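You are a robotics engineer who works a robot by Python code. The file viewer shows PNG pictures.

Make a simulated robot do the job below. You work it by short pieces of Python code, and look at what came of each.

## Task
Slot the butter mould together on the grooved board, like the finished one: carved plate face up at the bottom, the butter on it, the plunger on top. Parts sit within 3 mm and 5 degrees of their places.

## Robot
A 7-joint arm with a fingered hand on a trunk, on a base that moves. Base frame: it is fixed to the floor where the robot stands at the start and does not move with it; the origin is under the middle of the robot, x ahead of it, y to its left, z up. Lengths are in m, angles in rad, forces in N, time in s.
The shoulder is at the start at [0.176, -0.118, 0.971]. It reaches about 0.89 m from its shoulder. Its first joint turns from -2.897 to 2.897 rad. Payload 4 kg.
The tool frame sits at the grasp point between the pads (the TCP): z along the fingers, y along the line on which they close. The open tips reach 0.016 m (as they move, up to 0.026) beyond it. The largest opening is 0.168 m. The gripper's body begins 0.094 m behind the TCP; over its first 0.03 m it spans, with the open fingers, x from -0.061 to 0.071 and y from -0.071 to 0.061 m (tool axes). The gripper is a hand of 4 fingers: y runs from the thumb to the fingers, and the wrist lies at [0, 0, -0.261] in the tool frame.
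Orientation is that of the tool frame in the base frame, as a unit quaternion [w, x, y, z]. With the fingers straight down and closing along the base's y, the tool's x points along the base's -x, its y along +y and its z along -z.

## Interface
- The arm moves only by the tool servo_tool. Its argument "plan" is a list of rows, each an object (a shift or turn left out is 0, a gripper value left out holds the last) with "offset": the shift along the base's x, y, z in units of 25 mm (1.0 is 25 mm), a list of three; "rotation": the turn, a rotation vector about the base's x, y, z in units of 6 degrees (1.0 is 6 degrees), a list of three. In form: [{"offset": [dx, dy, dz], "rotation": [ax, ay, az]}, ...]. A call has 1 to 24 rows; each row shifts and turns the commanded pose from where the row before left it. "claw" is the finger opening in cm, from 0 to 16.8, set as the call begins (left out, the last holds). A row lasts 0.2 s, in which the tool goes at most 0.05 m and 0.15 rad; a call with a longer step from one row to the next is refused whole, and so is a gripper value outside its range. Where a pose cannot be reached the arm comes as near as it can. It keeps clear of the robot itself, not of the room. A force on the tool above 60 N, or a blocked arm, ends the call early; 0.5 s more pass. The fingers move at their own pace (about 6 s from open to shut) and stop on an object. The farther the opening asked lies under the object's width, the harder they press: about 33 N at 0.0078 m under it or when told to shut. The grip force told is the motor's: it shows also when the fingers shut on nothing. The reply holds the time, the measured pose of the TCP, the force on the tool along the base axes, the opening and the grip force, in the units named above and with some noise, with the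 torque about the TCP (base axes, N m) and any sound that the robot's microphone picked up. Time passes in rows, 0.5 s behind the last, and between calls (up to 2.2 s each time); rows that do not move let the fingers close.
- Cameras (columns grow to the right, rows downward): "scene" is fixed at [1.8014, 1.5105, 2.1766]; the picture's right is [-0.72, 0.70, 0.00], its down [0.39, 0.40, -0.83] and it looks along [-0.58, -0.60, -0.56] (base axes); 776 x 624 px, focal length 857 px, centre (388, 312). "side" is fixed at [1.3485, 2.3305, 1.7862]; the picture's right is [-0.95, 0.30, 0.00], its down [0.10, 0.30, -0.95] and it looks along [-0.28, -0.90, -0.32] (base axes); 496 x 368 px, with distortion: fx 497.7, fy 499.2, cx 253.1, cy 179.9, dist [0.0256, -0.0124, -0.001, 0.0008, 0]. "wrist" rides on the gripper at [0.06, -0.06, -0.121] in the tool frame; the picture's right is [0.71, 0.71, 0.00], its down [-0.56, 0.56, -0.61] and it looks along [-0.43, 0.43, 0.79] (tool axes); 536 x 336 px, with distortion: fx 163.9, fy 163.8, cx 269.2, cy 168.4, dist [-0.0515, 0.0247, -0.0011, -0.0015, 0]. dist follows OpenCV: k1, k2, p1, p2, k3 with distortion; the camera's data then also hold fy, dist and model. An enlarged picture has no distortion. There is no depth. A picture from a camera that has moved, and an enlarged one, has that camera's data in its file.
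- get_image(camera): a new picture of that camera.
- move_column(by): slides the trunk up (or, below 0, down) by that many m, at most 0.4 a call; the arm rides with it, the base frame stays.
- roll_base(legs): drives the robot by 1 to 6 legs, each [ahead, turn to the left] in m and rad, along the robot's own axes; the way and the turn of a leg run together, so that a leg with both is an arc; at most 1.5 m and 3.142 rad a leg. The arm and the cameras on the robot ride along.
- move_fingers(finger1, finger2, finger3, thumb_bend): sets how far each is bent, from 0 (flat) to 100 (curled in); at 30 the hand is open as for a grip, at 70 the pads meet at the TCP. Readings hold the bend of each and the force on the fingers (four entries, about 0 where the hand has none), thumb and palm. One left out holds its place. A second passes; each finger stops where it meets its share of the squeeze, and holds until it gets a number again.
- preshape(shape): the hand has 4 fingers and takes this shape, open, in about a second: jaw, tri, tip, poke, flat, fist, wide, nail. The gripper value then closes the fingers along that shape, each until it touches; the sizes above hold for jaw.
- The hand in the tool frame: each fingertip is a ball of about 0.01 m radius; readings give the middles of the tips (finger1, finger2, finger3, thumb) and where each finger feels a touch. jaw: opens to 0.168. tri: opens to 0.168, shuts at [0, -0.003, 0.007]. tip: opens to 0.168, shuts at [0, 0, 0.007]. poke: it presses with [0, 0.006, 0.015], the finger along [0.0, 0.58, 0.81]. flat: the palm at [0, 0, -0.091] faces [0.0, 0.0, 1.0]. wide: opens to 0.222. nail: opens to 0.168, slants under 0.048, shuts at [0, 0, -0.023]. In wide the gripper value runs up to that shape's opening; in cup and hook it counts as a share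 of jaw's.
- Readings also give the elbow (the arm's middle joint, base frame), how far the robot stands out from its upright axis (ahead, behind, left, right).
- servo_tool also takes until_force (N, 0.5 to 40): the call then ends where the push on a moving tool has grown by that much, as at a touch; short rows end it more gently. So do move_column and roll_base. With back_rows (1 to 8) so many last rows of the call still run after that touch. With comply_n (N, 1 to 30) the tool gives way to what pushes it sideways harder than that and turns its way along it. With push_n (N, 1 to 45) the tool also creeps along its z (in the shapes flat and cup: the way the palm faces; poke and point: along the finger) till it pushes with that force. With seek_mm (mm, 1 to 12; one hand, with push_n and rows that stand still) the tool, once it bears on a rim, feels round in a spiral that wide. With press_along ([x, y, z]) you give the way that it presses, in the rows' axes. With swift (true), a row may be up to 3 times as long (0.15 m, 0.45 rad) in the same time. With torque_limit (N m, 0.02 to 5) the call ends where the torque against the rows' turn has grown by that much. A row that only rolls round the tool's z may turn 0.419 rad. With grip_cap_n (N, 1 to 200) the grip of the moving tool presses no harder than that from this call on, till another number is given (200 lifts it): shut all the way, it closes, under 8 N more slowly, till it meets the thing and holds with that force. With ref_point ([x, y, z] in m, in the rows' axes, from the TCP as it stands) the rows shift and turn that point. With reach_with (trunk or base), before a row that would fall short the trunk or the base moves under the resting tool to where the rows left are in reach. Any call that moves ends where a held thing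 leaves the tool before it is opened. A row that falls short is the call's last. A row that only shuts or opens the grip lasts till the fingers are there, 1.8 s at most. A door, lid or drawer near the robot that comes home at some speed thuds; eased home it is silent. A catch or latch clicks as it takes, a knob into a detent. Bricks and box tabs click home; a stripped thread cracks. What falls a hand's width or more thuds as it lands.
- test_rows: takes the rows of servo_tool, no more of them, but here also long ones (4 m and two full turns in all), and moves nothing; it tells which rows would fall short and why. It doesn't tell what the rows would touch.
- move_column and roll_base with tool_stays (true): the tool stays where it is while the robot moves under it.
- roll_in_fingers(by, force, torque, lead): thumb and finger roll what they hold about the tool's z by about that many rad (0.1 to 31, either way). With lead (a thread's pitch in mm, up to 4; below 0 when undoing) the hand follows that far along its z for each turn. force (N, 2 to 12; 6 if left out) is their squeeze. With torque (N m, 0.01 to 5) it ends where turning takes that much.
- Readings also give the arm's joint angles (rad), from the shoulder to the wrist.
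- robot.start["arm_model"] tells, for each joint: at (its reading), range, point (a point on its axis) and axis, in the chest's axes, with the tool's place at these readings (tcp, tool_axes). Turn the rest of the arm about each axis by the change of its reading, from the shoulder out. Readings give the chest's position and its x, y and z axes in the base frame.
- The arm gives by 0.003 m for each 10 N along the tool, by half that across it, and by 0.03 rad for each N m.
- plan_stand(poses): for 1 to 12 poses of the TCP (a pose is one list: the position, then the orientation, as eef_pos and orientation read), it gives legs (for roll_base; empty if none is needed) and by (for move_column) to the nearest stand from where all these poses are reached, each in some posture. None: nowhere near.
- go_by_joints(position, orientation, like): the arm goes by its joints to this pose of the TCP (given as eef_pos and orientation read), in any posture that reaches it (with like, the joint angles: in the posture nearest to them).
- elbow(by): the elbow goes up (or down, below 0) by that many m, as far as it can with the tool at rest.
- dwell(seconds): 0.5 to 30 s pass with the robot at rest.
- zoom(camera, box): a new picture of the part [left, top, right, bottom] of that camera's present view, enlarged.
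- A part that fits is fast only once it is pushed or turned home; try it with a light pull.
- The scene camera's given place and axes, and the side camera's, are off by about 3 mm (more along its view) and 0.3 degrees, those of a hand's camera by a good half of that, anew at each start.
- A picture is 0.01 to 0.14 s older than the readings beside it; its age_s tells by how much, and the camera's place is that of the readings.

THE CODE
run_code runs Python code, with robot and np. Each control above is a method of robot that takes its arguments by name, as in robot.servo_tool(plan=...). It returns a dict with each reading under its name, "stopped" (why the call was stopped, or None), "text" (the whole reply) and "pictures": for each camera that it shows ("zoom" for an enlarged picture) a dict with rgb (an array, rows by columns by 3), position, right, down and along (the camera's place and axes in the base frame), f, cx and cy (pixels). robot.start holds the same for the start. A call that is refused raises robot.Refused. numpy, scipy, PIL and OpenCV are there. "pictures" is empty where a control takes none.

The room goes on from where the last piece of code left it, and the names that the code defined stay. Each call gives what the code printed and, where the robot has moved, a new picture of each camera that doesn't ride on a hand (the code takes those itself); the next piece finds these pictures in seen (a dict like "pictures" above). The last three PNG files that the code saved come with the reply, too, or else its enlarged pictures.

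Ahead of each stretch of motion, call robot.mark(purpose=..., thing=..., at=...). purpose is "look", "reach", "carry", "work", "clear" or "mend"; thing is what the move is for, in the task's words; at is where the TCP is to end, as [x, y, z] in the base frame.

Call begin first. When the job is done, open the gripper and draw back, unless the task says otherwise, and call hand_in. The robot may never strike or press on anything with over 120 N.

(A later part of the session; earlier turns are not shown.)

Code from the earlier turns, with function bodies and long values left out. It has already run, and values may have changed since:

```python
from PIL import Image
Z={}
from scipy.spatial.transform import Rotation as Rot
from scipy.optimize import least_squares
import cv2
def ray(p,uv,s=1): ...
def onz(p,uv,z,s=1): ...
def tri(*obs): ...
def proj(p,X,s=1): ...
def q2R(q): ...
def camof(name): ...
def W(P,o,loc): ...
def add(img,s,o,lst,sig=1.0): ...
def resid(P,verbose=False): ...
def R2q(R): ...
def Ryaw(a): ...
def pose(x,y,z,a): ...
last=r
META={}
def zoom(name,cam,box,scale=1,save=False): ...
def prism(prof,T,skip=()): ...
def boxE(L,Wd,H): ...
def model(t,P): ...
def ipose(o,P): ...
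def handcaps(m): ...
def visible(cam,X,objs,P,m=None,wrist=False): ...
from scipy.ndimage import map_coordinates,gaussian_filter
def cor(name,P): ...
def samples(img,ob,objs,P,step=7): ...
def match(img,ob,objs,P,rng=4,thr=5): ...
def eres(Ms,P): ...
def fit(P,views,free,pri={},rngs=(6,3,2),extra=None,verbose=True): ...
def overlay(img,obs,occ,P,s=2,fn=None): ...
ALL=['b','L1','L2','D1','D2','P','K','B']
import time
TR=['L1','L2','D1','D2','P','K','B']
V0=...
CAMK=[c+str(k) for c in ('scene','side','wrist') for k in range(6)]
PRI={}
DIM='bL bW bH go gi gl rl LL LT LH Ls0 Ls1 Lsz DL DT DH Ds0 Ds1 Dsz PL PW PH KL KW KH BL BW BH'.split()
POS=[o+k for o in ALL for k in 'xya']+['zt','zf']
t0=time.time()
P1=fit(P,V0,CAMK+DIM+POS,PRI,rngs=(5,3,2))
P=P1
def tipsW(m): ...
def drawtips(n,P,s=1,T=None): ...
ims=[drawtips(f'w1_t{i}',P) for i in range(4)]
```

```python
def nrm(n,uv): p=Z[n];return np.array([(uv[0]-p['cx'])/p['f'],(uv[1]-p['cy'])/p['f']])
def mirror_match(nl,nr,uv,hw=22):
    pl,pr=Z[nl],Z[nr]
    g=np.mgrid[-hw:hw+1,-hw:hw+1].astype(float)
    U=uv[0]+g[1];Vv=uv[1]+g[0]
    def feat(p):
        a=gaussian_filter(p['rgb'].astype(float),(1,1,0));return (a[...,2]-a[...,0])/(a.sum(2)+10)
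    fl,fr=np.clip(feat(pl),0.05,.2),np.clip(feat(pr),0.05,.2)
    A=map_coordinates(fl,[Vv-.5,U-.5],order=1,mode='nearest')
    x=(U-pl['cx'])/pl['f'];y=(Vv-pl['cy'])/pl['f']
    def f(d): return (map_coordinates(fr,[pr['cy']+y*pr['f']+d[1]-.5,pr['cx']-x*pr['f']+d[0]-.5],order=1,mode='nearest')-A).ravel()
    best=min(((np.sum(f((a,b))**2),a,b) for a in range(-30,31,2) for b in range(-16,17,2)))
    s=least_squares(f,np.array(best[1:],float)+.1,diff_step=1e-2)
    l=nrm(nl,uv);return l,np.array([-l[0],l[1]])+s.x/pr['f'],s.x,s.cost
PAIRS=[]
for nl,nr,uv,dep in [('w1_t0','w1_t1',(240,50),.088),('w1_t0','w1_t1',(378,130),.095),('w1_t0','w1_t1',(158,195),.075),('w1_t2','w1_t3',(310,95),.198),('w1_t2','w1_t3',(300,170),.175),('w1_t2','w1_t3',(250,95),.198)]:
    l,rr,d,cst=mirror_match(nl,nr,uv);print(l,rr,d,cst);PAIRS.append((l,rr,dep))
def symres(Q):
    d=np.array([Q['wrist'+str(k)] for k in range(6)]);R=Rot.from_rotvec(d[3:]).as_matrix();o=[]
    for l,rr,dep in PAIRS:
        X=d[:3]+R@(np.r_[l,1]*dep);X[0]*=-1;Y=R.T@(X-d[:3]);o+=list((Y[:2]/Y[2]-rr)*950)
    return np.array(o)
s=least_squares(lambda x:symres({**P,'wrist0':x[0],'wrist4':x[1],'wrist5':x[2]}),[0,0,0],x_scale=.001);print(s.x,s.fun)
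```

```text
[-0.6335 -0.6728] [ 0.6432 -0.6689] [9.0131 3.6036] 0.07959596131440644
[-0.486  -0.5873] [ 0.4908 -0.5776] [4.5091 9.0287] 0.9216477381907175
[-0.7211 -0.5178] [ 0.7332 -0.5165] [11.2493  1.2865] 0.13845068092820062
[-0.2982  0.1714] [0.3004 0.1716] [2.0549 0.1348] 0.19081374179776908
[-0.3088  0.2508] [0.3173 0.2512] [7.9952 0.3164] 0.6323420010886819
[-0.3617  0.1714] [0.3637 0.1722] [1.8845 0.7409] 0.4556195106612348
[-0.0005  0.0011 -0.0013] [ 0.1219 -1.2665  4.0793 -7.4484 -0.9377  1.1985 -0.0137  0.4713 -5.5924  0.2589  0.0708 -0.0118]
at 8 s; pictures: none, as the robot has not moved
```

```python
from scipy.interpolate import interp1d
def curpose(m=None):
    m=m or last; return np.array(m['eef_pos']),q2R(m['orientation'])
def rounded(pts,rad):
    pts=[np.array(p,float) for p in pts];out=[pts[0]]
    rads=rad if hasattr(rad,'__len__') else [rad]*(len(pts)-2)
    for a,b,c,rd in zip(pts,pts[1:],pts[2:],rads):
        l1,l2=np.linalg.norm(a-b),np.linalg.norm(c-b)
        p=b+(a-b)/l1*min(rd,l1*(.5 if a is not pts[0] else .95));q=b+(c-b)/l2*min(rd,l2*(.5 if c is not pts[-1] else .95))
        for t in np.linspace(0,1,12):out.append((1-t)**2*p+2*t*(1-t)*b+t*t*q)
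    out.append(pts[-1]);return np.array(out)
def mkplan(pts,dR=None,v=.16,rad=.04,rwin=(0,1),nmin=3,n=None,w=.55):
    C=rounded(pts,rad);s=np.r_[0,np.cumsum(np.linalg.norm(np.diff(C,axis=0),axis=1)+1e-9)];Lt=s[-1]
    rv=np.zeros(3) if dR is None else Rot.from_matrix(dR).as_rotvec()
    N=n or nmin
    while True:
        t=(np.arange(N)+.5)/N;sp=np.minimum(1,np.minimum(t,1-t)/.25);u=np.r_[0,np.cumsum(sp)]/sp.sum()
        X=interp1d(s/Lt,C,axis=0)(np.clip(u,0,1));a=np.clip((u-rwin[0])/(rwin[1]-rwin[0]),0,1)
        if rwin!=(0,1):a=.5*a+.5*(a*a*(3-2*a))
        if np.linalg.norm(np.diff(X,axis=0),axis=1).max()<=v*.2 and np.diff(a).max()*np.linalg.norm(rv)<=w*.2:break
        N+=1
    return [dict(offset=(d/.025).tolist(),rotation=(rv*da/np.radians(6)).tolist()) for d,da in zip(np.diff(X,axis=0),np.diff(a))]
LOG=[]
def show(r):
    print({k:r[k] for k in ['time_s','stopped','eef_pos','orientation','force','torque','grip_width','grasp_force','bend','finger forces','fingertips','joint angles'] if k in r})
    ex=[k for k in r if k not in robot.start]
    if ex:print({k:r[k] for k in ex})
def did(r):
    global last
    last=r;LOG.append({k:v for k,v in r.items() if k!='pictures'});show(r);return r
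def run(plan,**kw):
    assert len(plan)<=24,len(plan)
    return did(robot.servo_tool(plan=plan,**kw))
t,R=curpose()
goal=np.array([.7065,.3445,.985])
plan=mkplan([t,[.7065,.3445,1.06],goal],Ryaw(.075)@R.T,rad=.07,n=16)
print(len(plan),robot.test_rows(plan=plan+[dict(offset=[0,0,-2.3])])['text'])
robot.mark(purpose='reach',thing='carved plate',at=[.7065,.3445,.928])
did(robot.preshape(shape='tip'))
r=run(plan,claw=6.9)
print(r['pictures'].keys())
```

```text
16 every row is in reach
fingertips at the last pose, as now bent (base frame): [[0.614, 0.337, 0.921], [0.7, 0.437, 0.921], [0.799, 0.351, 0.921], [0.714, 0.252, 0.921]]
{'time_s': 9.0, 'stopped': None, 'eef_pos': [0.5193, 0.3444, 1.1456], 'orientation': [-0.001, -0.032, 0.999, 0.0], 'force': [0.1, -0.4, 0.3], 'torque': [0.0, -0.02, 0.0], 'grip_width': 0.1677, 'grasp_force': 0.1, 'bend': [7.0, 30.0, 6.0, 30.0], 'finger forces': [0.0, 0.1, 0.0, 0.1, 0.0, 0.0], 'fingertips': [[0.1222, 0.0, -0.01], [0.0004, 0.0925, 0.0073], [-0.1221, -0.0001, -0.0107], [0.0008, -0.0925, 0.0073]], 'joint angles': [0.792, -1.354, -0.194, 1.566, -0.002, 1.77, -1.007]}
{'time_s': 12.6, 'stopped': None, 'eef_pos': [0.7069, 0.3453, 0.9861], 'orientation': [0.001, -0.036, 0.999, 0.002], 'force': [-0.7, -0.1, -0.1], 'torque': [-0.02, -0.01, 0.02], 'grip_width': 0.0693, 'grasp_force': 0.0, 'bend': [5.0, 54.0, 5.0, 54.0], 'finger forces': [0.0, 0.0, 0.0, 0.0, 0.0, 0.0], 'fingertips': [[0.1238, -0.0002, -0.0116], [-0.0008, 0.0438, 0.0072], [-0.1235, -0.0003, -0.0115], [0.0001, -0.0439, 0.0069]], 'joint angles': [0.745, -1.031, 0.379, 1.438, -0.014, 1.323, -1.281]}
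{"joints allow a turn about the tool's z of": [4.363, -1.745]}
dict_keys([])
at 13 s; pictures: scene, side
```

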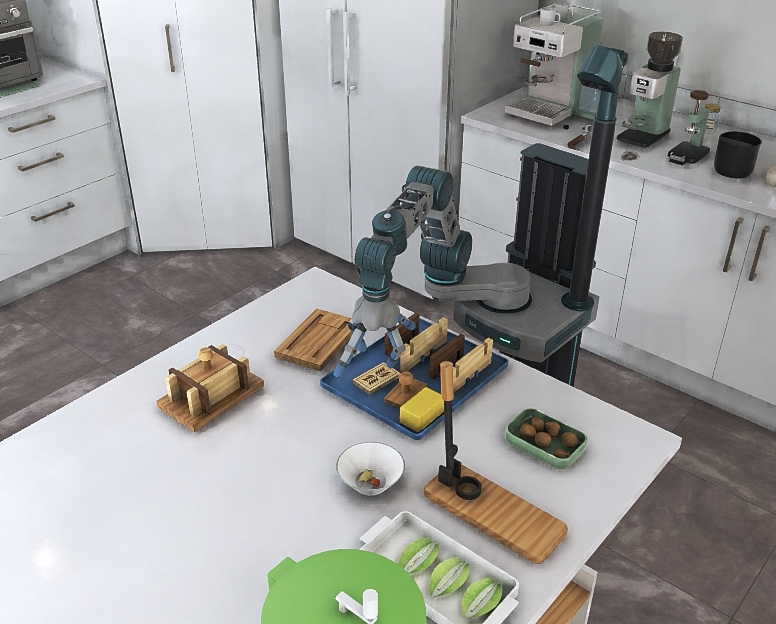

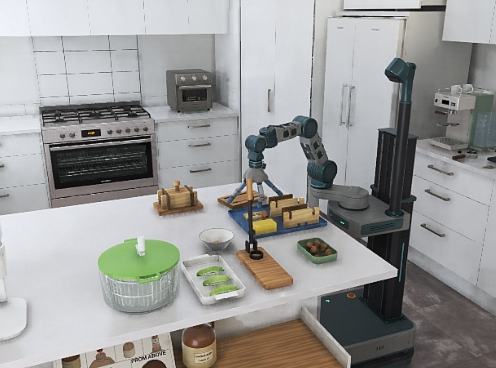

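```python
def wimg(n):
    p=robot.get_image(camera='wrist')['pictures']['wrist'];Z[n]=p;META[n]={k:v for k,v in last.items() if k!='pictures'}
    Image.fromarray(p['rgb']).resize((1072,672),Image.LANCZOS).save(n+'.png')
    t,R=curpose();print('cam in tool',R.T@(p['position']-t),R.T@p['along'],R.T@p['right'])
wimg('w2')
zoom('h2','scene',[320,295,450,400]);Image.fromarray(drawtips('h2',P,1.5)).save('h2.png')
zoom('h2s','side',[215,160,295,220]);Image.fromarray(drawtips('h2s',P,2)).save('h2s.png')
```

```text
cam in tool [ 0.0604 -0.0629 -0.1215] [-0.4334  0.4336  0.79  ] [0.7088 0.7055 0.0016]
at 13 s; pictures: w2.png, h2.png, h2s.png
```

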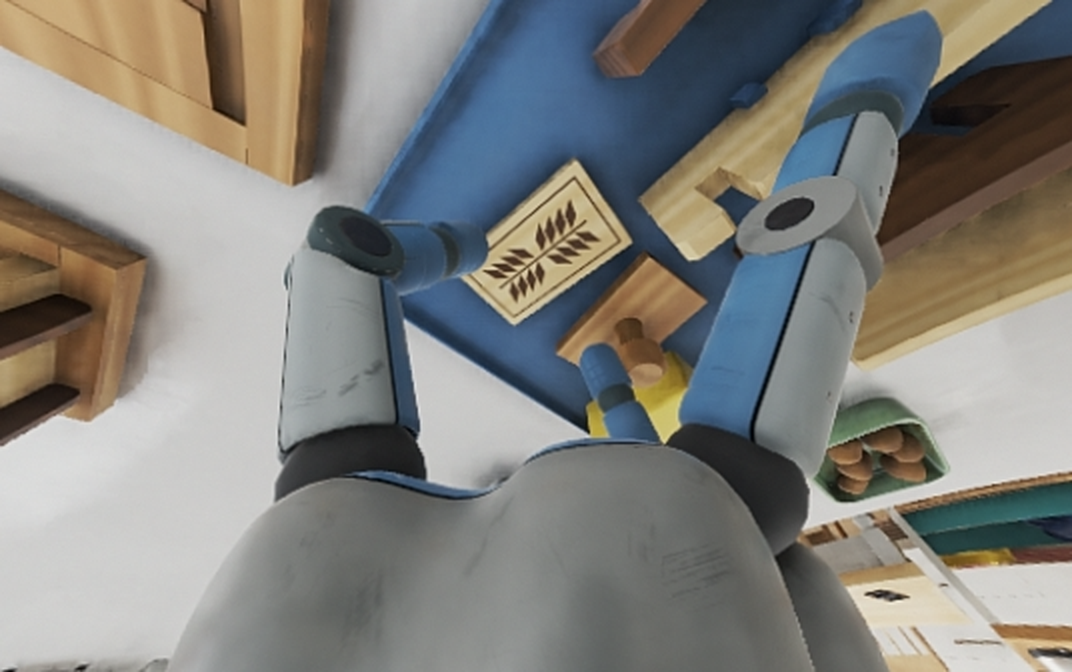

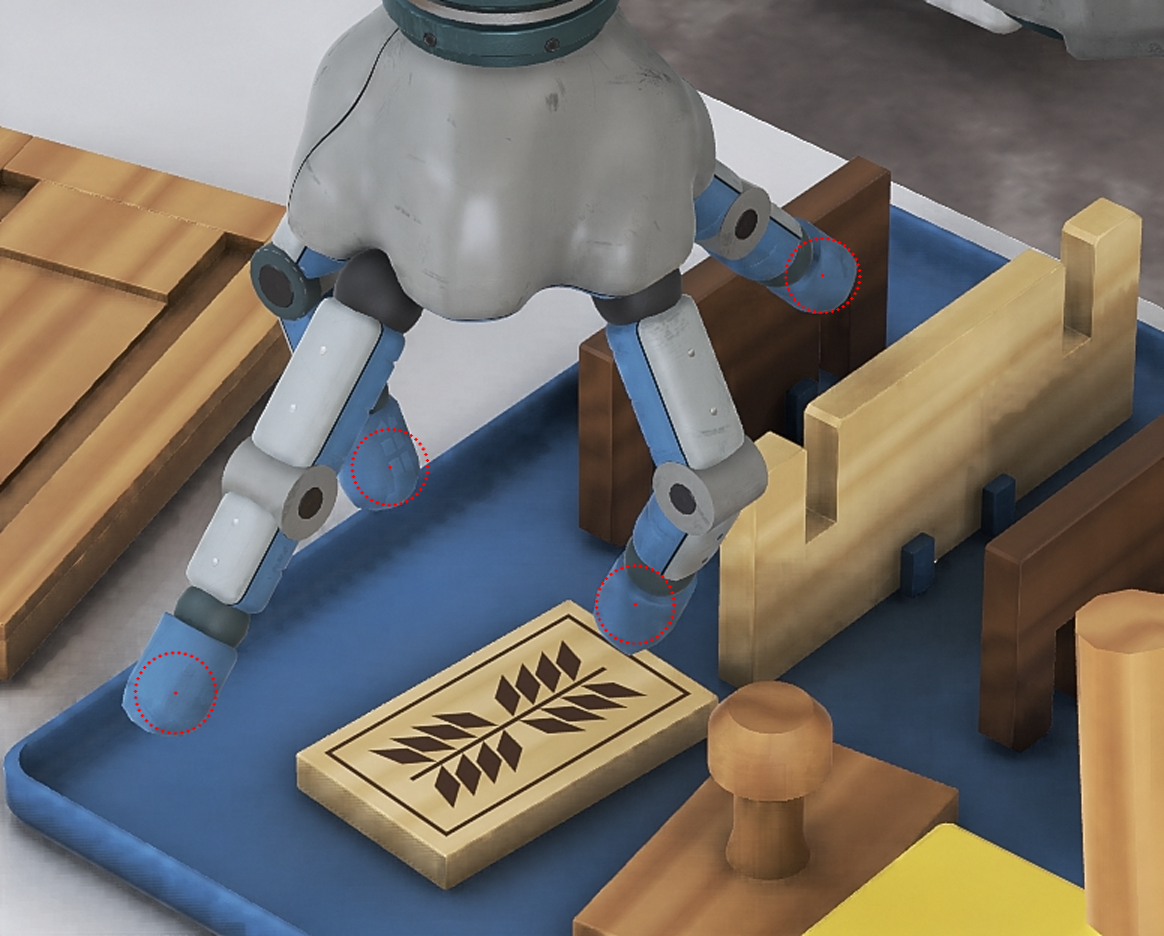

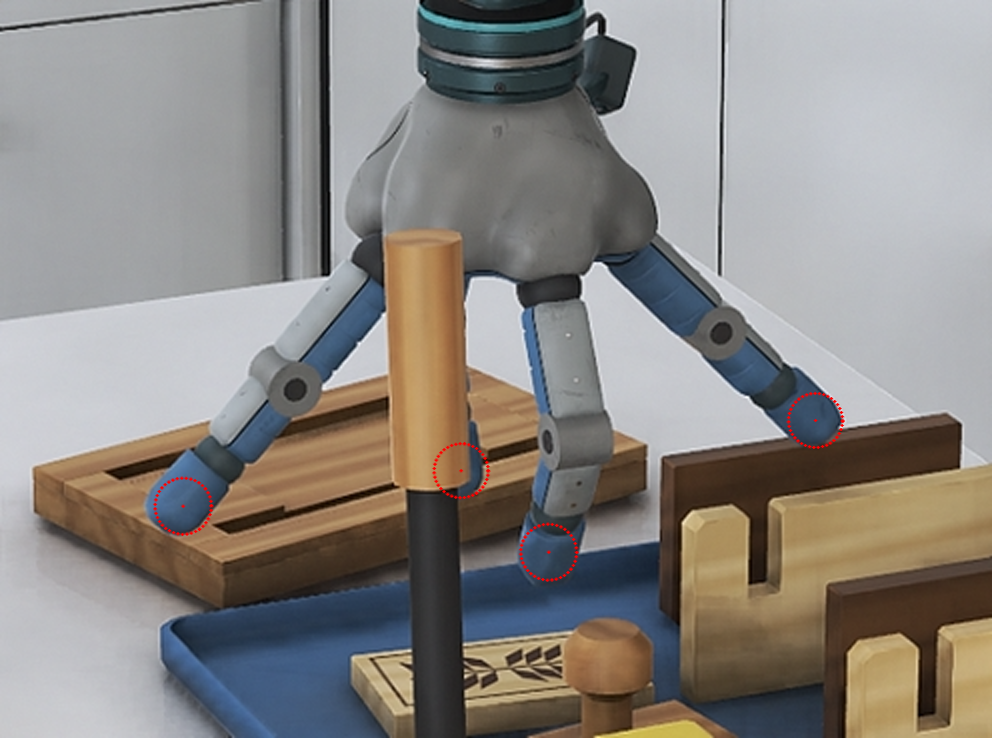

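```python
t,R=curpose()
for a,b in [((313,499),(295,389)),((745,224),(721,333)),((682,499),(548,438))]:
    X,e=tri((cor('h2',P),a,1.5),(cor('h2s',P),b,2));print(R.T@(X-t),e)
zoom('w2_a','wrist',[205,70,375,176]);zoom('w2_b','wrist',[20,0,190,106]);zoom('w2_c','wrist',[270,0,490,138])
def addpose(g,sp=.0004,sr=.001):
    ks=['n'+g+'_'+str(k) for k in range(6)]
    for i,k in enumerate(ks):P[k]=0.;PRI[k]=(0,sp if i<3 else sr)
    return ks
NK=addpose('w0')+addpose('w1')+addpose('w2')
V1=V0+[('w2_a',['P','K','L1'],ALL),('w2_b',['b'],ALL),('w2_c',['D1','L1'],ALL)]
PAIRS=[PAIRS[i] for i in (0,2,3,5)]
P1=fit(P,V1,CAMK+DIM+POS+NK,PRI,rngs=(8,4,2),extra=lambda Q:np.tile(symres(Q),4))
overlay('w2_a',ALL,ALL,P1)
```

```text
[-0.0844  0.0103 -0.0548] [0.6, 0.6]
[ 0.0808  0.0089 -0.0542] [0.0, 0.0]
[-0.0127  0.0701 -0.0465] [0.5, 0.5]
scene0=-1.1±2.1; scene1=1.1±2.1; scene2=1.7±2.4; scene3=-2.7±0.9; scene4=0.3±1.0; scene5=-4.6±0.9; side0=0.7±2.8; side1=0.2±2.6; side2=-0.9±2.7; side3=-0.8±1.2; side4=4.6±1.3; side5=-0.4±1.8; wrist0=-0.5±0.2; wrist1=0.4±1.7; wrist2=-0.5±1.6; wrist3=0.9±1.3; wrist4=0.8±0.9; wrist5=-1.5±0.8; bL=105.0±0.2; bW=64.9±0.1; bH=19.4±0.2; go=43.6±0.1; gi=30.5±0.1; gl=85.9±0.3; rl=50.3±0.2; LL=85.0±0.2; LT=5.9±0.1; LH=71.7±0.2; Ls0=49.9±0.2; Ls1=63.1±0.2; Lsz=38.9±0.2; DL=60.6±0.2; DT=6.0±0.0; DH=65.6±0.2; Ds0=30.5±0.3; Ds1=43.6±0.3; Dsz=33.7±0.3; PL=49.4±0.1; PW=29.5±0.1; PH=11.1±0.1; KL=49.4±0.1; KW=29.5±0.1; KH=11.3±0.2; BL=46.9±0.2; BW=26.9±0.1; BH=42.9±0.3; bx=704.3±1.1; by=128.0±1.4; ba=355.3±1.3; L1x=557.0±1.2; L1y=356.1±1.3; L1a=99.9±1.5; L2x=543.6±1.2; L2y=490.5±1.2; L2a=99.5±1.6; D1x=564.2±1.2; D1y=286.5±1.3; D1a=97.4±2.1; D2x=550.2±1.2; D2y=425.9±1.2; D2a=99.2±1.8; Px=706.6±1.1; Py=344.5±1.3; Pa=-11.8±2.5; Kx=695.1±1.1; Ky=430.6±1.3; Ka=257.2±3.9; Bx=723.7±1.2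; By=511.1±1.2; Ba=120.4±3.0; zt=901.9±1.8; zf=903.7±1.8; nw0_0=-0.3±0.4; nw0_1=-0.1±0.4; nw0_2=-0.0±0.4; nw0_3=-0.2±0.9; nw0_4=0.5±0.9; nw0_5=0.4±0.9; nw1_0=0.4±0.4; nw1_1=-0.4±0.4; nw1_2=-0.1±0.3; nw1_3=-0.2±0.8; nw1_4=-0.9±1.0; nw1_5=0.4±0.8; nw2_0=-0.1±0.3; nw2_1=0.8±0.5; nw2_2=0.2±0.3; nw2_3=-0.0±0.9; nw2_4=-0.1±0.9; nw2_5=-0.8±0.9
board:b n507 0.13 | w0_board:b n167 0.11 | w1_d:b n257 0.16 | s_board:b n109 0.13 | s_tray:L1 n62 0.21 | s_tray:L2 n74 0.19 | s_tray:D1 n36 0.10 | s_tray:D2 n36 0.12 | walls1:D1 n191 0.22 | walls1:L1 n265 0.16 | walls1:D2 n176 0.12 | walls2:D2 n195 0.13 | walls2:L2 n232 0.18 | plate:P n190 0.13 | plate:K n97 0.28 | butter:B n147 0.15 | w0_tray:D1 n87 0.23 | w1_a:L1 n63 0.25 | w1_a:L2 n117 0.15 | w1_a:D1 n3 0.45 | w1_a:D2 n92 0.12 | w1_a:P n39 0.34 | w1_a:K n61 0.16 | w1_a:B n66 0.84 | w1_b:D1 n75 0.21 | w1_b:L1 n120 0.25 | w1_b:D2 n57 0.17 | w1_c:L2 n135 0.15 | w2_a:P n125 0.27 | w2_a:K n96 0.13 | w2_a:L1 n96 0.26 | w2_b:b n168 0.38 | w2_c:D1 n59 0.15 | w2_c:L1 n120 0.14
at 13 s; pictures: ov_w2_a.png
```

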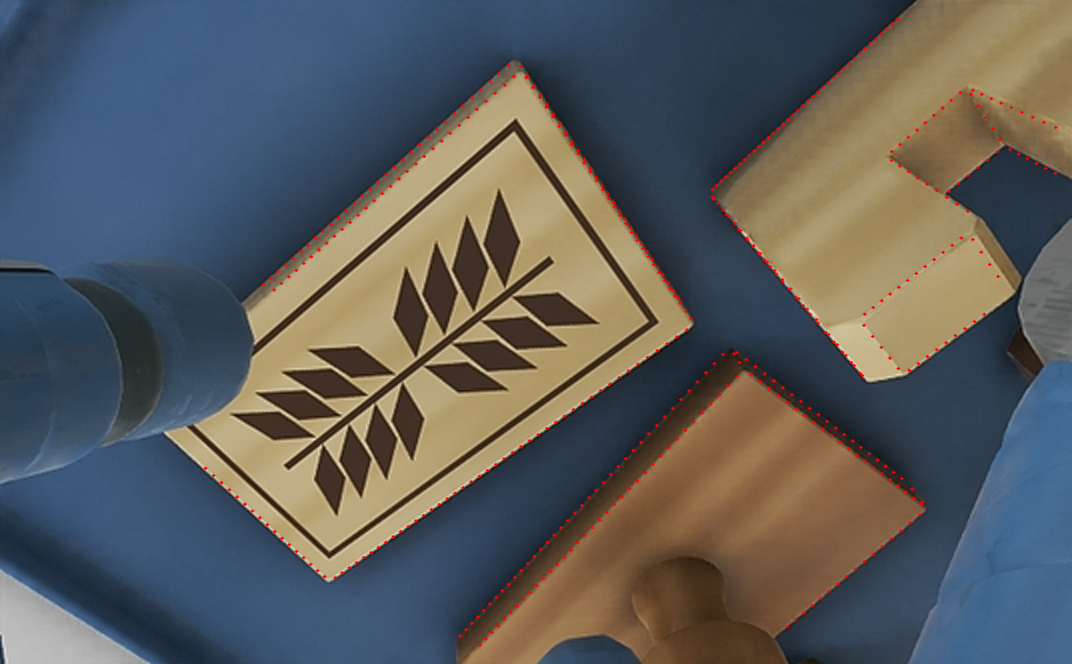

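```python
P=P1
def handcaps(m):
    R=q2R(m['orientation']);t=np.array(m['eef_pos']);C=[]
    for tip,u in zip(m['fingertips'],[(1,0),(0,1),(-1,0),(0,-1)]):
        u=np.array([*u,0.]);tip=np.array(tip);b=np.array([.0416,-.0975]);q=np.array([tip@u,tip[2]])
        d=np.linalg.norm(q-b);l1=.0593;a=min(d/2,l1);hh=np.sqrt(max(l1*l1-a*a,0));e=(q-b)/d
        mid=b+a*e+hh*np.array([e[1],-e[0]])
        f=lambda v:t+R@(u*v[0]+np.array([0,0,v[1]]))
        C+=[(f(b),f(mid),.013),(f(mid),t+R@tip,.0135),(f(mid),f(mid+1e-4),.017)]
    return C,(t+R@np.array([0,0,-.14]),t+R@np.array([0,0,-.3]),.062)
did(robot.move_fingers(finger2=44.5,thumb_bend=63.5))
```

```text
{'time_s': 13.4, 'stopped': None, 'eef_pos': [0.7068, 0.3452, 0.9865], 'orientation': [0.001, -0.037, 0.999, 0.002], 'force': [-0.7, 0.2, -0.4], 'torque': [0.02, 0.02, 0.0], 'grip_width': 0.1127, 'grasp_force': 0.0, 'bend': [5.0, 44.0, 5.0, 63.0], 'finger forces': [0.1, 0.0, 0.0, 0.0, 0.0, 0.0], 'fingertips': [[0.1238, -0.0002, -0.0116], [0.0, 0.0634, 0.0076], [-0.1235, -0.0003, -0.0115], [-0.0002, -0.024, 0.0064]], 'joint angles': [0.745, -1.031, 0.379, 1.438, -0.014, 1.323, -1.281]}
{'mean force': [-0.12, 0.19, 0.03]}
at 13 s; pictures: scene, side
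```

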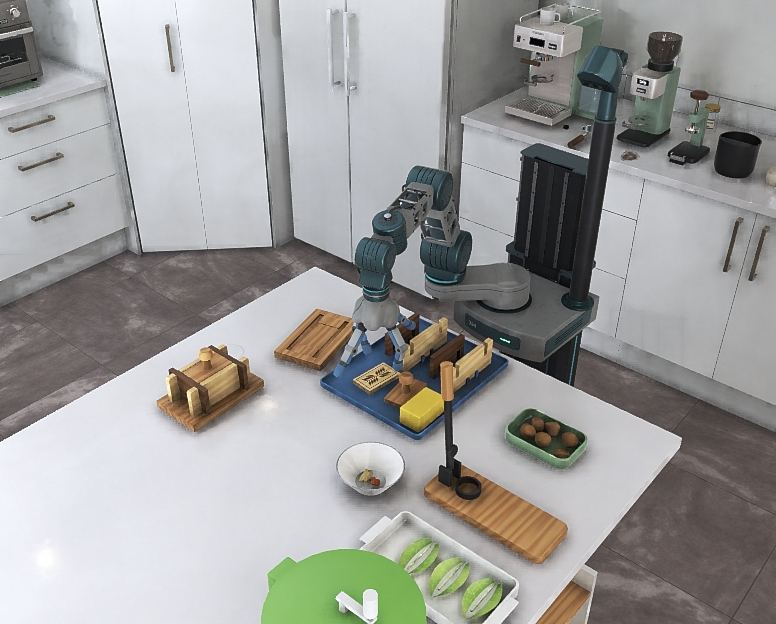

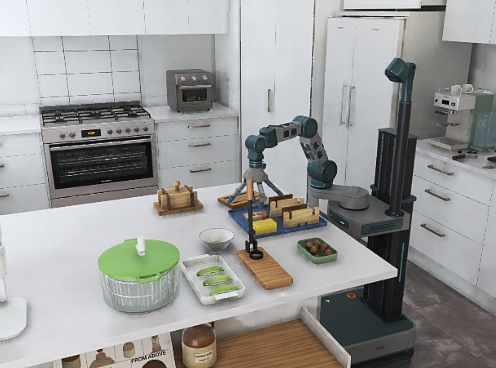

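```python
wimg('w2x');print(Z['w2']['position'],Z['w2x']['position'])
t,R=curpose();t=np.array([.7068,.3445,.986])
Rg=Rot.from_rotvec([.009,0,0]).as_matrix()@Ryaw(P['Pa'])
g=np.array([P['Px'],P['Py'],0])-Rg@np.array([0,.0197,0])
plan=mkplan([t,[g[0],g[1],.965],[g[0],g[1],.9245]],Rg@R.T,v=.07,rad=.015,rwin=(0,.6))
plan+=[dict(offset=[0,0,-.04])]*7+[dict(offset=[0,0,.02])]
r=run(plan,until_force=3,back_rows=1)
print(r['text'])
wimg('w3')
zoom('h3','scene',[330,320,440,408]);Image.fromarray(drawtips('h3',P,1.5)).save('h3.png')
zoom('w3_a','wrist',[170,100,380,232]);Image.fromarray(drawtips('w3_a',P,2)).save('w3_a.png')
```

```text
cam in tool [ 0.0605 -0.0628 -0.1213] [-0.4345  0.433   0.7897] [0.7075 0.7068 0.0018]
[0.651  0.2777 1.1072] [0.6509 0.2776 1.1074]
{'time_s': 17.1, 'stopped': None, 'eef_pos': [0.7078, 0.3243, 0.9351], 'orientation': [0.0, 0.006, 1.0, 0.001], 'force': [0.3, 0.3, 1.5], 'torque': [-0.01, 0.05, 0.01], 'grip_width': 0.1126, 'grasp_force': 0.9, 'bend': [5.0, 44.0, 5.0, 63.0], 'finger forces': [0.0, 0.0, 0.0, 0.1, 0.7, 0.0], 'fingertips': [[0.1238, -0.0002, -0.0116], [0.0, 0.0634, 0.0076], [-0.1235, -0.0003, -0.0115], [-0.0002, -0.024, 0.0064]], 'joint angles': [0.834, -1.094, 0.445, 1.518, -0.005, 1.178, -1.229]}
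{'touch': [None, None, None, [-0.0004, -0.0245, 0.0179]], "joints allow a turn about the tool's z of": [4.363, -1.745], 'a touch in row 6; it went on from row 15': ''}
time_s: 17.1
eef_pos: [0.7078, 0.3243, 0.9351]
orientation: [0.0, 0.006, 1.0, 0.001]
force: [0.3, 0.3, 1.5]
torque: [-0.01, 0.05, 0.01]
grip_width: 0.1126
grasp_force: 0.9
shape: fingers
bend: [5.0, 44.0, 5.0, 63.0]
finger forces: [0.0, 0.0, 0.0, 0.1, 0.7, 0.0]
fingertips: [[0.1238, -0.0002, -0.0116], [0.0, 0.0634, 0.0076], [-0.1235, -0.0003, -0.0115], [-0.0002, -0.024, 0.0064]]
touch: [-, -, -, [-0.0004, -0.0245, 0.0179]]
joint angles: [0.834, -1.094, 0.445, 1.518, -0.005, 1.178, -1.229]
elbow: [0.4431, 0.2327, 1.2699]
joints allow a turn about the tool's z of: [4.363, -1.745]
a touch in row 6; it went on from row 15
trunk travel left (down, up): [-0.535, 0.055]
robot x, y, heading: [0.1266, 0.2976, 0.064]
stands out: [0.718, 0.259, 0.267, 0.267]
chest position: [0.126, 0.3004, 1.0507]
chest axes: [[0.9979, 0.0648, 0.0], [-0.0648, 0.9979, 0.0], [0.0, 0.0, 1.0]]
cam in tool [ 0.0616 -0.0607 -0.1216] [-0.4328  0.4349  0.7897] [ 0.7082  0.706  -0.0007]
at 17 s; pictures: scene, side, w3.png, h3.png, w3_a.png
```

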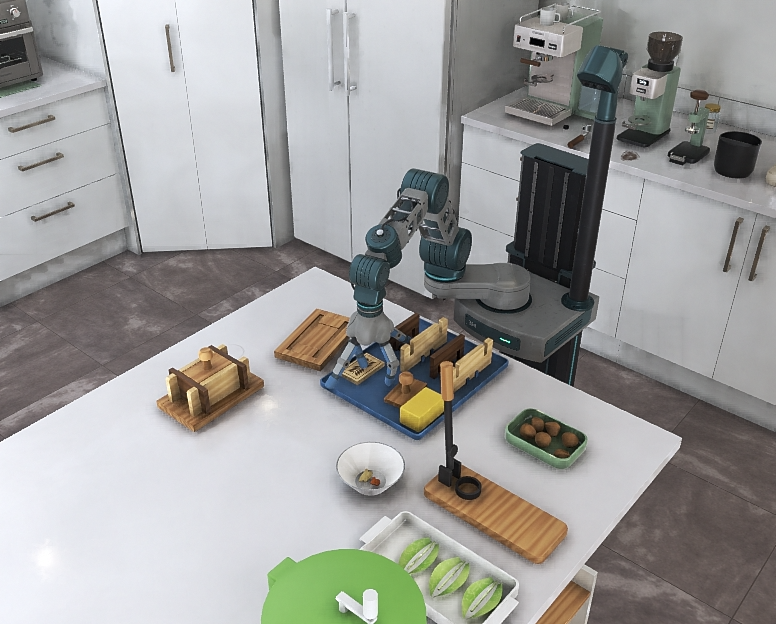

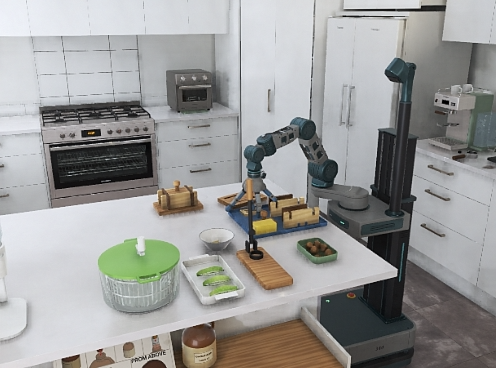

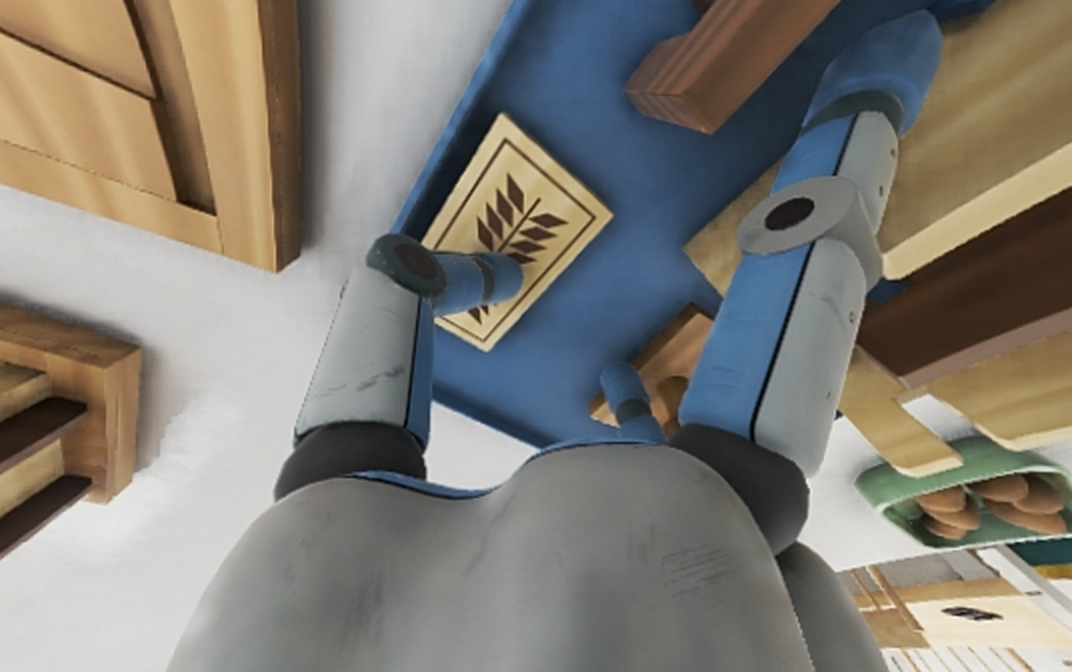

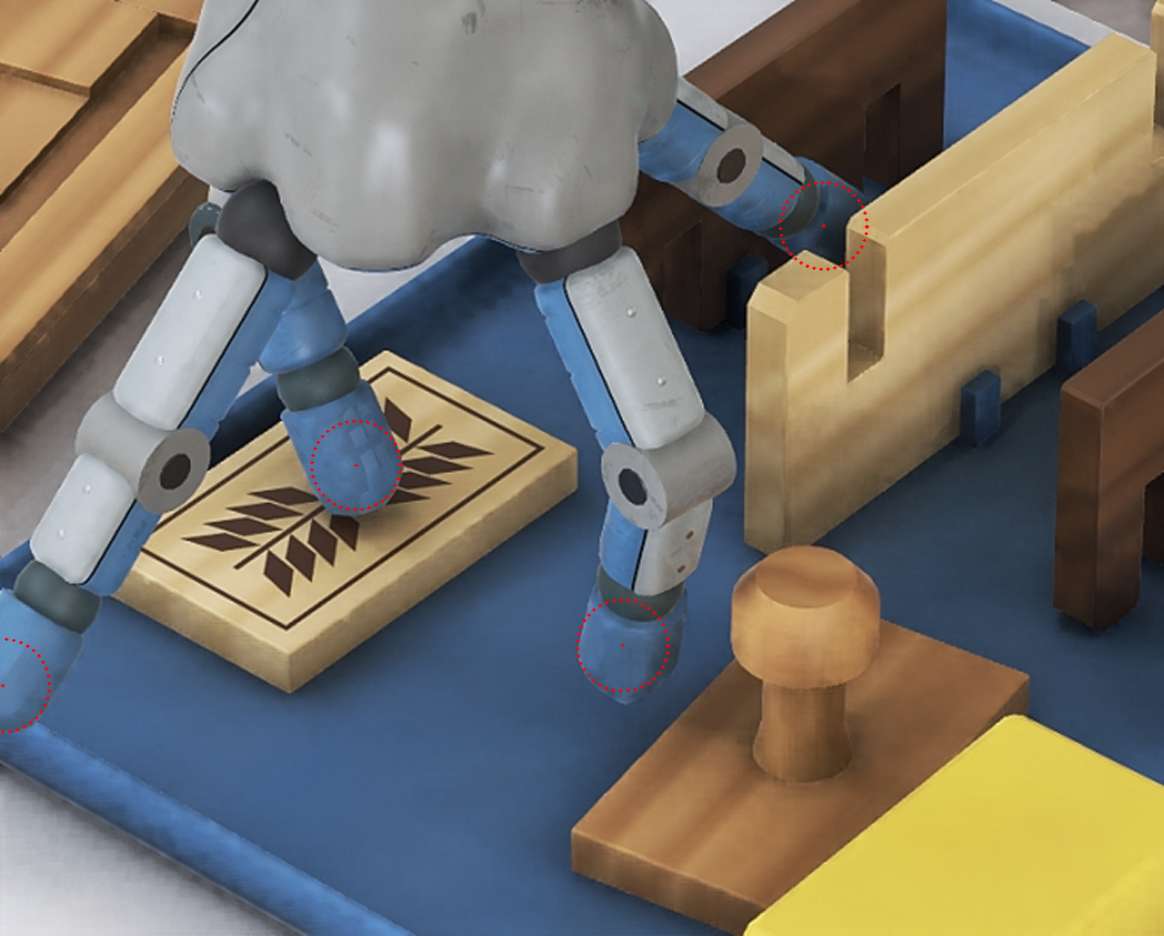

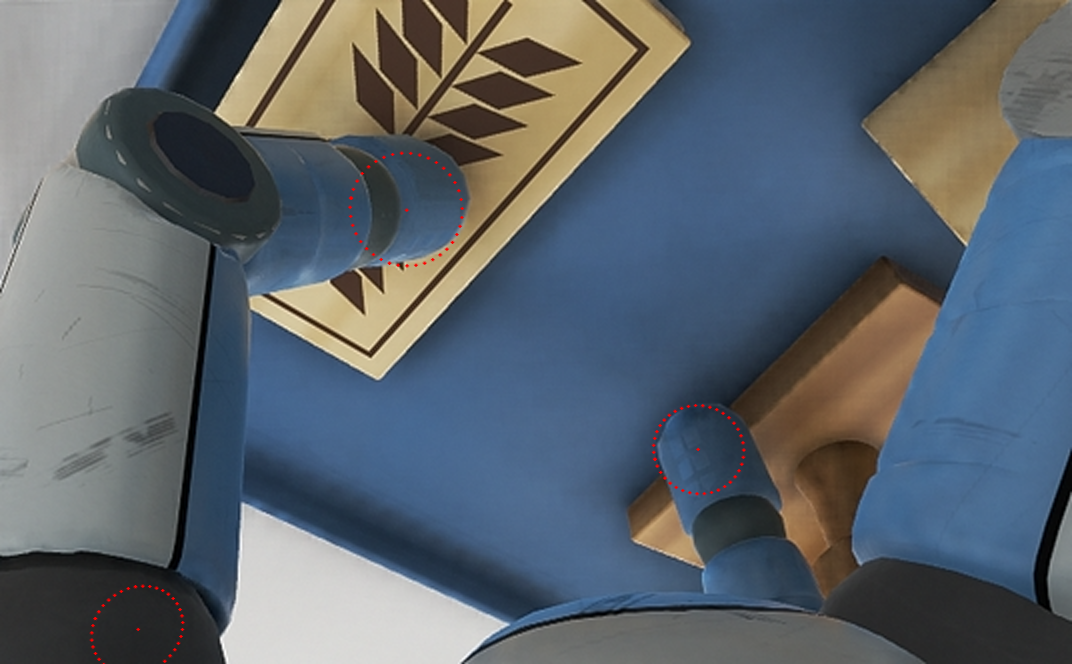

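```python
zoom('w3_b','wrist',[185,45,345,185]);zoom('w3_c','wrist',[0,0,220,140])
zoom('s3_tray','scene',[310,290,520,450],1.5,True);zoom('s3_b','scene',[260,290,380,385])
c=cor('h3',P);a=onz(c,(290,653),P['zf']+P['PH'],1.5);b=onz(c,(385,351),P['zf']+P['PH'],1.5);d=onz(c,(578,451),P['zf']+P['PH'],1.5)
P.update(P2x=(a[0]+b[0])/2,P2y=(a[1]+b[1])/2,P2a=np.arctan2(*(a-d)[1::-1]))
NK+=addpose('w3')
A3=['b','L1','L2','D1','D2','P2','K','B']
V2=V1+[('w3_b',['P2'],A3),('h3',['P2','K','L1'],A3),('w3_a',['P2','K','L1'],A3),('w3_c',['b'],A3),('s3_b',['b'],A3)]
def ext(Q): return np.r_[np.tile(symres(Q),4),np.repeat((Q['zf']+Q['PH']-.9168)/.0005,36)/3]
P1=fit(P,V2,CAMK+DIM+POS+NK+['P2x','P2y','P2a'],PRI,rngs=(8,4,2),extra=ext)
overlay('w3_b',A3,A3,P1);overlay('s3_tray',A3,A3,P1,1.5)
```

```text
scene0=0.7±1.9; scene1=0.5±1.7; scene2=3.4±2.5; scene3=-2.8±0.7; scene4=-0.4±0.9; scene5=-4.7±0.7; side0=0.5±2.8; side1=-0.4±2.6; side2=-0.1±2.7; side3=-0.7±1.1; side4=4.5±1.3; side5=-1.3±1.7; wrist0=-0.5±0.1; wrist1=1.7±1.4; wrist2=-0.3±1.2; wrist3=-1.5±1.1; wrist4=1.2±0.8; wrist5=-1.1±0.7; bL=104.7±0.1; bW=64.8±0.1; bH=19.4±0.1; go=43.5±0.1; gi=30.4±0.1; gl=85.7±0.2; rl=50.3±0.1; LL=84.8±0.1; LT=5.9±0.0; LH=71.5±0.2; Ls0=49.8±0.1; Ls1=63.0±0.1; Lsz=38.7±0.2; DL=60.5±0.1; DT=6.0±0.0; DH=65.4±0.2; Ds0=30.5±0.3; Ds1=43.5±0.3; Dsz=33.6±0.3; PL=49.3±0.1; PW=29.4±0.1; PH=11.2±0.1; KL=49.3±0.1; KW=29.4±0.1; KH=11.2±0.1; BL=46.8±0.2; BW=26.8±0.1; BH=42.9±0.3; bx=705.0±1.2; by=129.4±1.3; ba=355.0±1.0; L1x=558.0±1.2; L1y=357.3±1.3; L1a=100.2±1.3; L2x=544.6±1.3; L2y=491.5±1.3; L2a=100.4±1.4; D1x=565.3±1.2; D1y=287.9±1.3; D1a=99.4±1.9; D2x=551.2±1.3; D2y=427.0±1.3; D2a=100.0±1.7; Px=707.4±1.2; Py=346.0±1.3; Pa=-12.0±2.3; Kx=695.8±1.2; Ky=431.7±1.3; Ka=257.3±3.2; Bx=724.4±1.2; By=512.2±1.3; Ba=120.8±2.9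; zt=903.6±0.5; zf=905.6±0.5; nw0_0=-0.4±0.4; nw0_1=-0.1±0.4; nw0_2=-0.0±0.4; nw0_3=-0.1±0.9; nw0_4=0.8±0.9; nw0_5=0.4±0.8; nw1_0=0.3±0.3; nw1_1=-0.3±0.3; nw1_2=0.2±0.3; nw1_3=-1.1±0.9; nw1_4=-1.0±0.9; nw1_5=0.3±0.7; nw2_0=-0.1±0.3; nw2_1=1.3±0.4; nw2_2=-0.3±0.3; nw2_3=0.9±1.0; nw2_4=0.3±0.9; nw2_5=0.1±0.7; nw3_0=0.2±0.3; nw3_1=-0.1±0.3; nw3_2=0.1±0.3; nw3_3=0.1±0.9; nw3_4=-0.6±0.9; nw3_5=-1.0±0.9; P2x=707.8±1.2; P2y=294.8±1.3; P2a=100.0±2.6
board:b n507 0.18 | w0_board:b n182 0.18 | w1_d:b n223 0.08 | s_board:b n115 0.06 | s_tray:L1 n62 0.16 | s_tray:L2 n75 0.12 | s_tray:D1 n36 0.13 | s_tray:D2 n37 0.12 | walls1:D1 n193 0.19 | walls1:L1 n266 0.18 | walls1:D2 n174 0.09 | walls2:D2 n194 0.16 | walls2:L2 n233 0.19 | plate:P n189 0.10 | plate:K n98 0.20 | butter:B n147 0.08 | w0_tray:D1 n84 0.20 | w1_a:L1 n63 0.23 | w1_a:L2 n116 0.17 | w1_a:D1 n3 0.87 | w1_a:D2 n91 0.13 | w1_a:P n71 0.18 | w1_a:K n60 0.18 | w1_a:B n64 0.76 | w1_b:D1 n76 0.21 | w1_b:L1 n122 0.26 | w1_b:D2 n57 0.18 | w1_c:L2 n153 0.16 | w2_a:P n128 0.11 | w2_a:K n95 0.07 | w2_a:L1 n101 0.22 | w2_b:b n299 0.11 | w2_c:D1 n64 0.21 | w2_c:L1 n117 0.18 | w3_b:P2 n97 0.20 | h3:P2 n125 0.20 | h3:K n73 0.32 | h3:L1 n157 0.18 | w3_a:P2 n51 0.07 | w3_a:K n41 0.12 | w3_a:L1 n32 0.26 | w3_c:b n391 0.17 | s3_b:b n433 0.21
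at 17 s; pictures: s3_tray.png, ov_w3_b.png, ov_s3_tray.png
```

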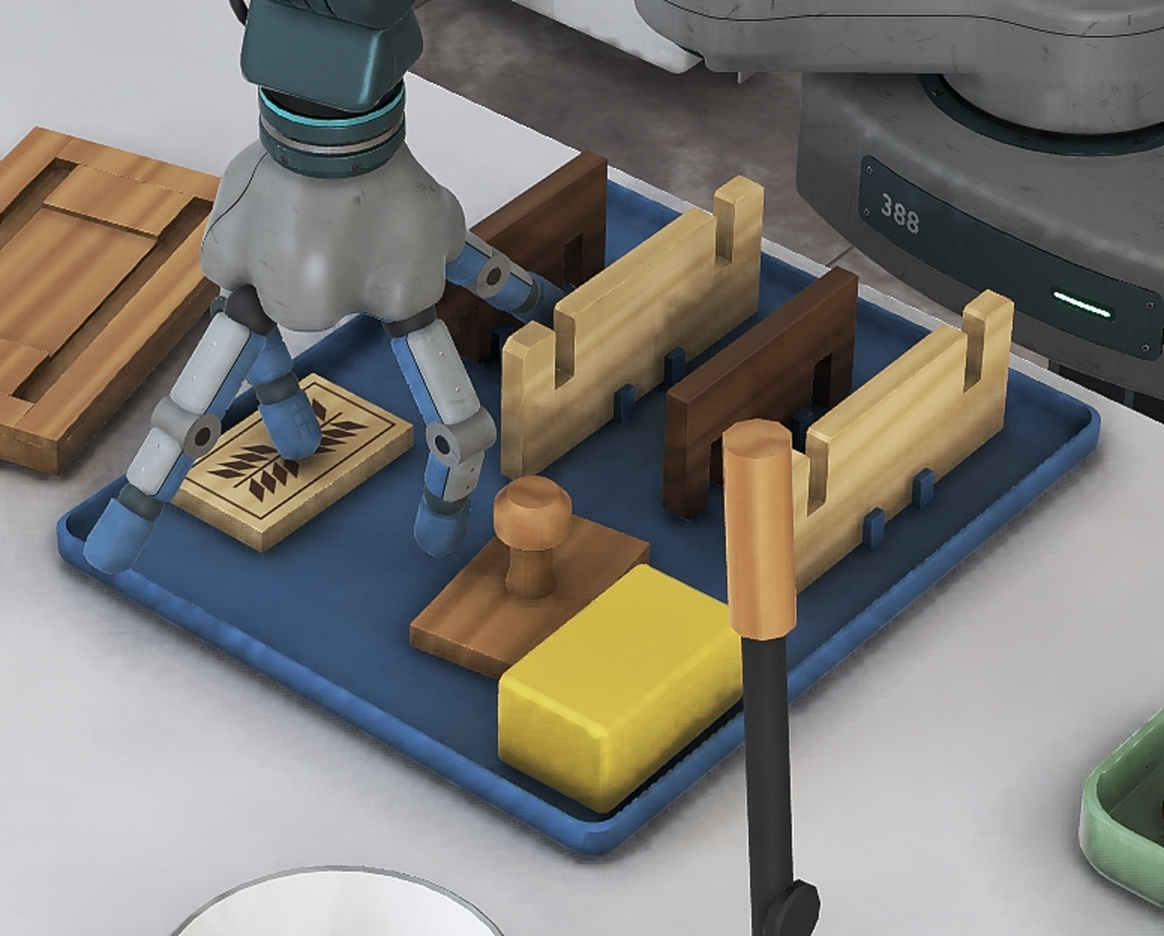

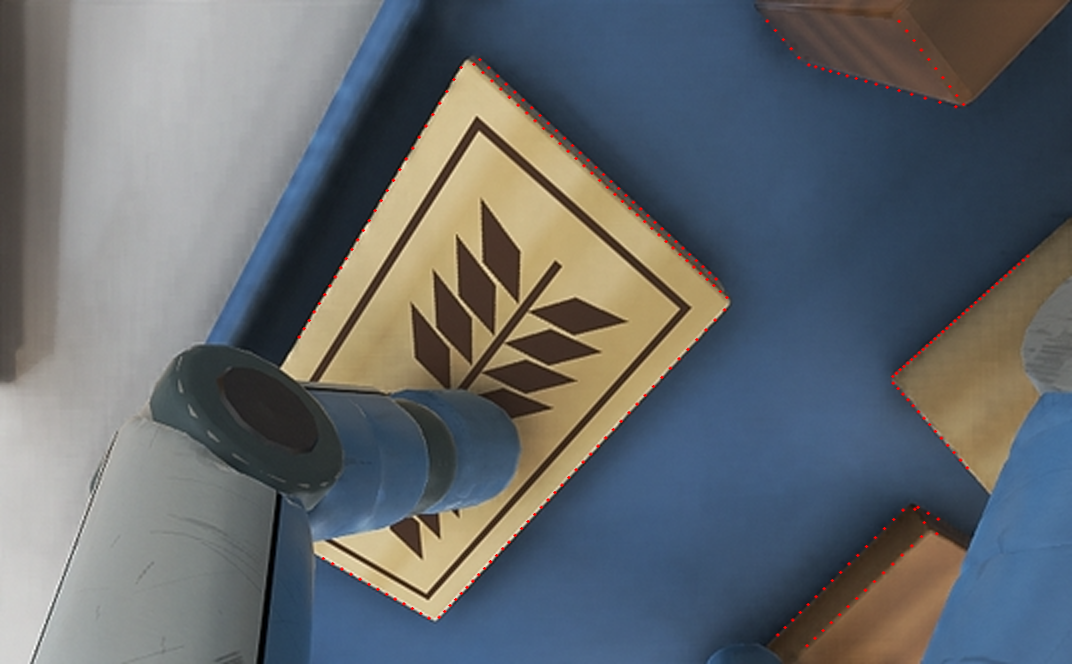

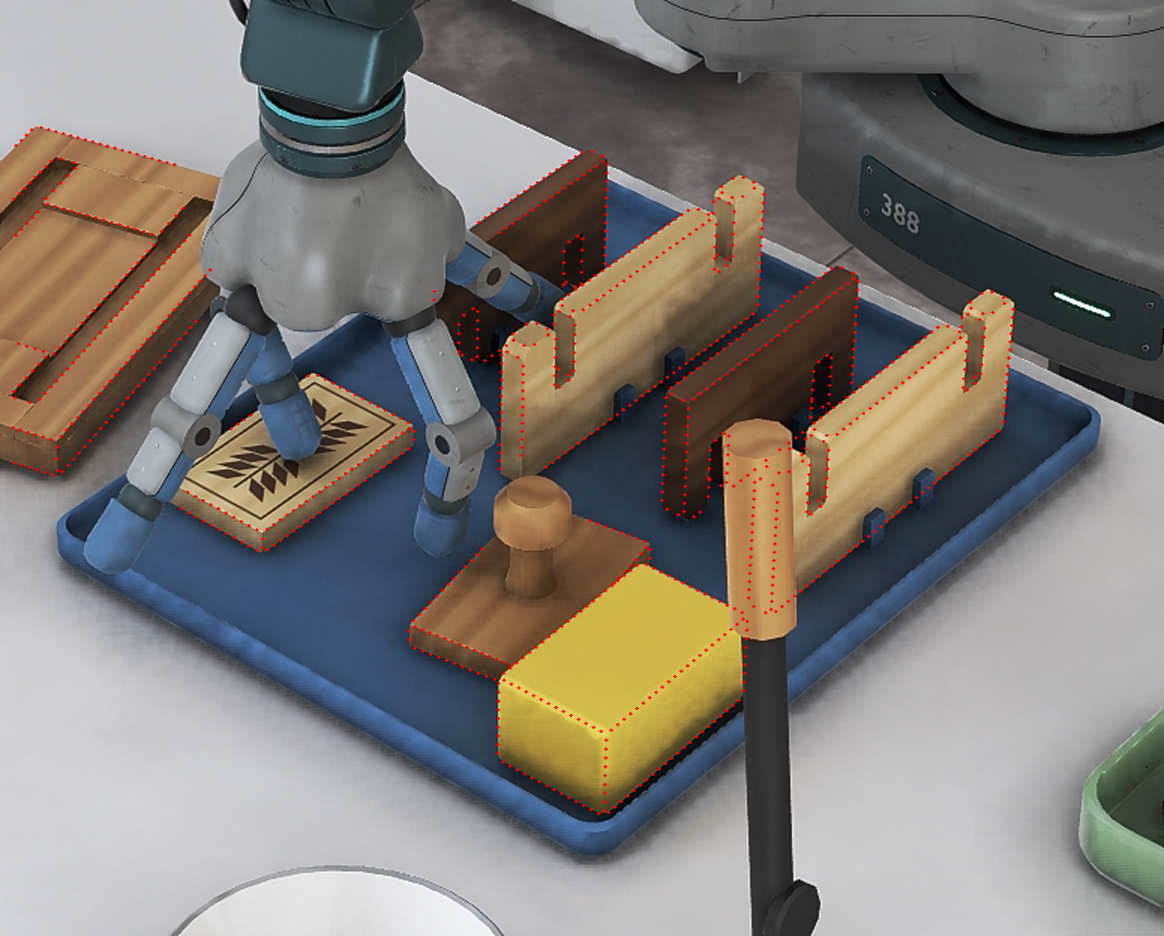

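```python
P=P1
Rg=Ryaw(P['P2a']);g=np.array([P['P2x'],P['P2y'],.9245])+.014*np.array([np.cos(P['P2a']),np.sin(P['P2a']),0])
robot.mark(purpose='mend',thing='carved plate',at=g.tolist())
t,R=curpose()
run(mkplan([t,t+[0,0,.012],t+[.013,-.002,.018]],rad=.008,n=3))
did(robot.move_fingers(finger1=37.9,finger2=33,finger3=51.3,thumb_bend=0))
wimg('w4')
zoom('h4','scene',[315,310,435,406]);Image.fromarray(drawtips('h4',P,1.5)).save('h4.png')
zoom('w4_a','wrist',[165,30,345,190])
NK+=addpose('w4')
P=fit(P,[('w4_a',['P2','D1','L1'],A3)],NK[-6:],{k:PRI[k] for k in NK[-6:]})
overlay('w4_a',A3,A3,P)
```

```text
{'time_s': 18.2, 'stopped': None, 'eef_pos': [0.72, 0.3213, 0.954], 'orientation': [0.0, 0.006, 1.0, 0.002], 'force': [-0.8, -0.8, -0.3], 'torque': [0.04, 0.01, 0.03], 'grip_width': 0.1127, 'grasp_force': 0.0, 'bend': [5.0, 44.0, 5.0, 63.0], 'finger forces': [0.0, 0.0, 0.0, 0.0, 0.0, 0.0], 'fingertips': [[0.1238, -0.0002, -0.0116], [0.0, 0.0634, 0.0076], [-0.1235, -0.0003, -0.0115], [-0.0002, -0.024, 0.0064]], 'joint angles': [0.799, -1.038, 0.452, 1.44, -0.01, 1.248, -1.244]}
{"joints allow a turn about the tool's z of": [4.363, -1.745]}
{'time_s': 19.4, 'stopped': None, 'eef_pos': [0.7199, 0.3213, 0.9539], 'orientation': [0.0, 0.006, 1.0, 0.002], 'force': [0.3, -0.6, -0.1], 'torque': [-0.01, 0.0, 0.01], 'grip_width': 0.139, 'grasp_force': 0.1, 'bend': [29.0, 33.0, 35.0, 4.0], 'finger forces': [0.0, 0.0, 0.0, 0.0, 0.0, 0.0], 'fingertips': [[0.0947, 0.0004, 0.0043], [0.0003, 0.0871, 0.0065], [-0.0813, 0.0006, 0.0105], [0.0005, -0.1199, -0.0111]], 'joint angles': [0.799, -1.04, 0.452, 1.442, -0.009, 1.248, -1.246]}
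{'mean force': [-0.08, 0.01, 0.19]}
cam in tool [ 0.0603 -0.0598 -0.1223] [-0.4336  0.4327  0.7904] [0.7066 0.7076 0.0005]
nw4_0=-0.4±0.2; nw4_1=0.5±0.2; nw4_2=-0.4±0.3; nw4_3=0.2±1.0; nw4_4=0.6±1.0; nw4_5=0.2±0.9
w4_a:P2 n106 0.26 | w4_a:D1 n24 0.21 | w4_a:L1 n11 0.26
at 19 s; pictures: scene, side, w4.png, h4.png, ov_w4_a.png
```

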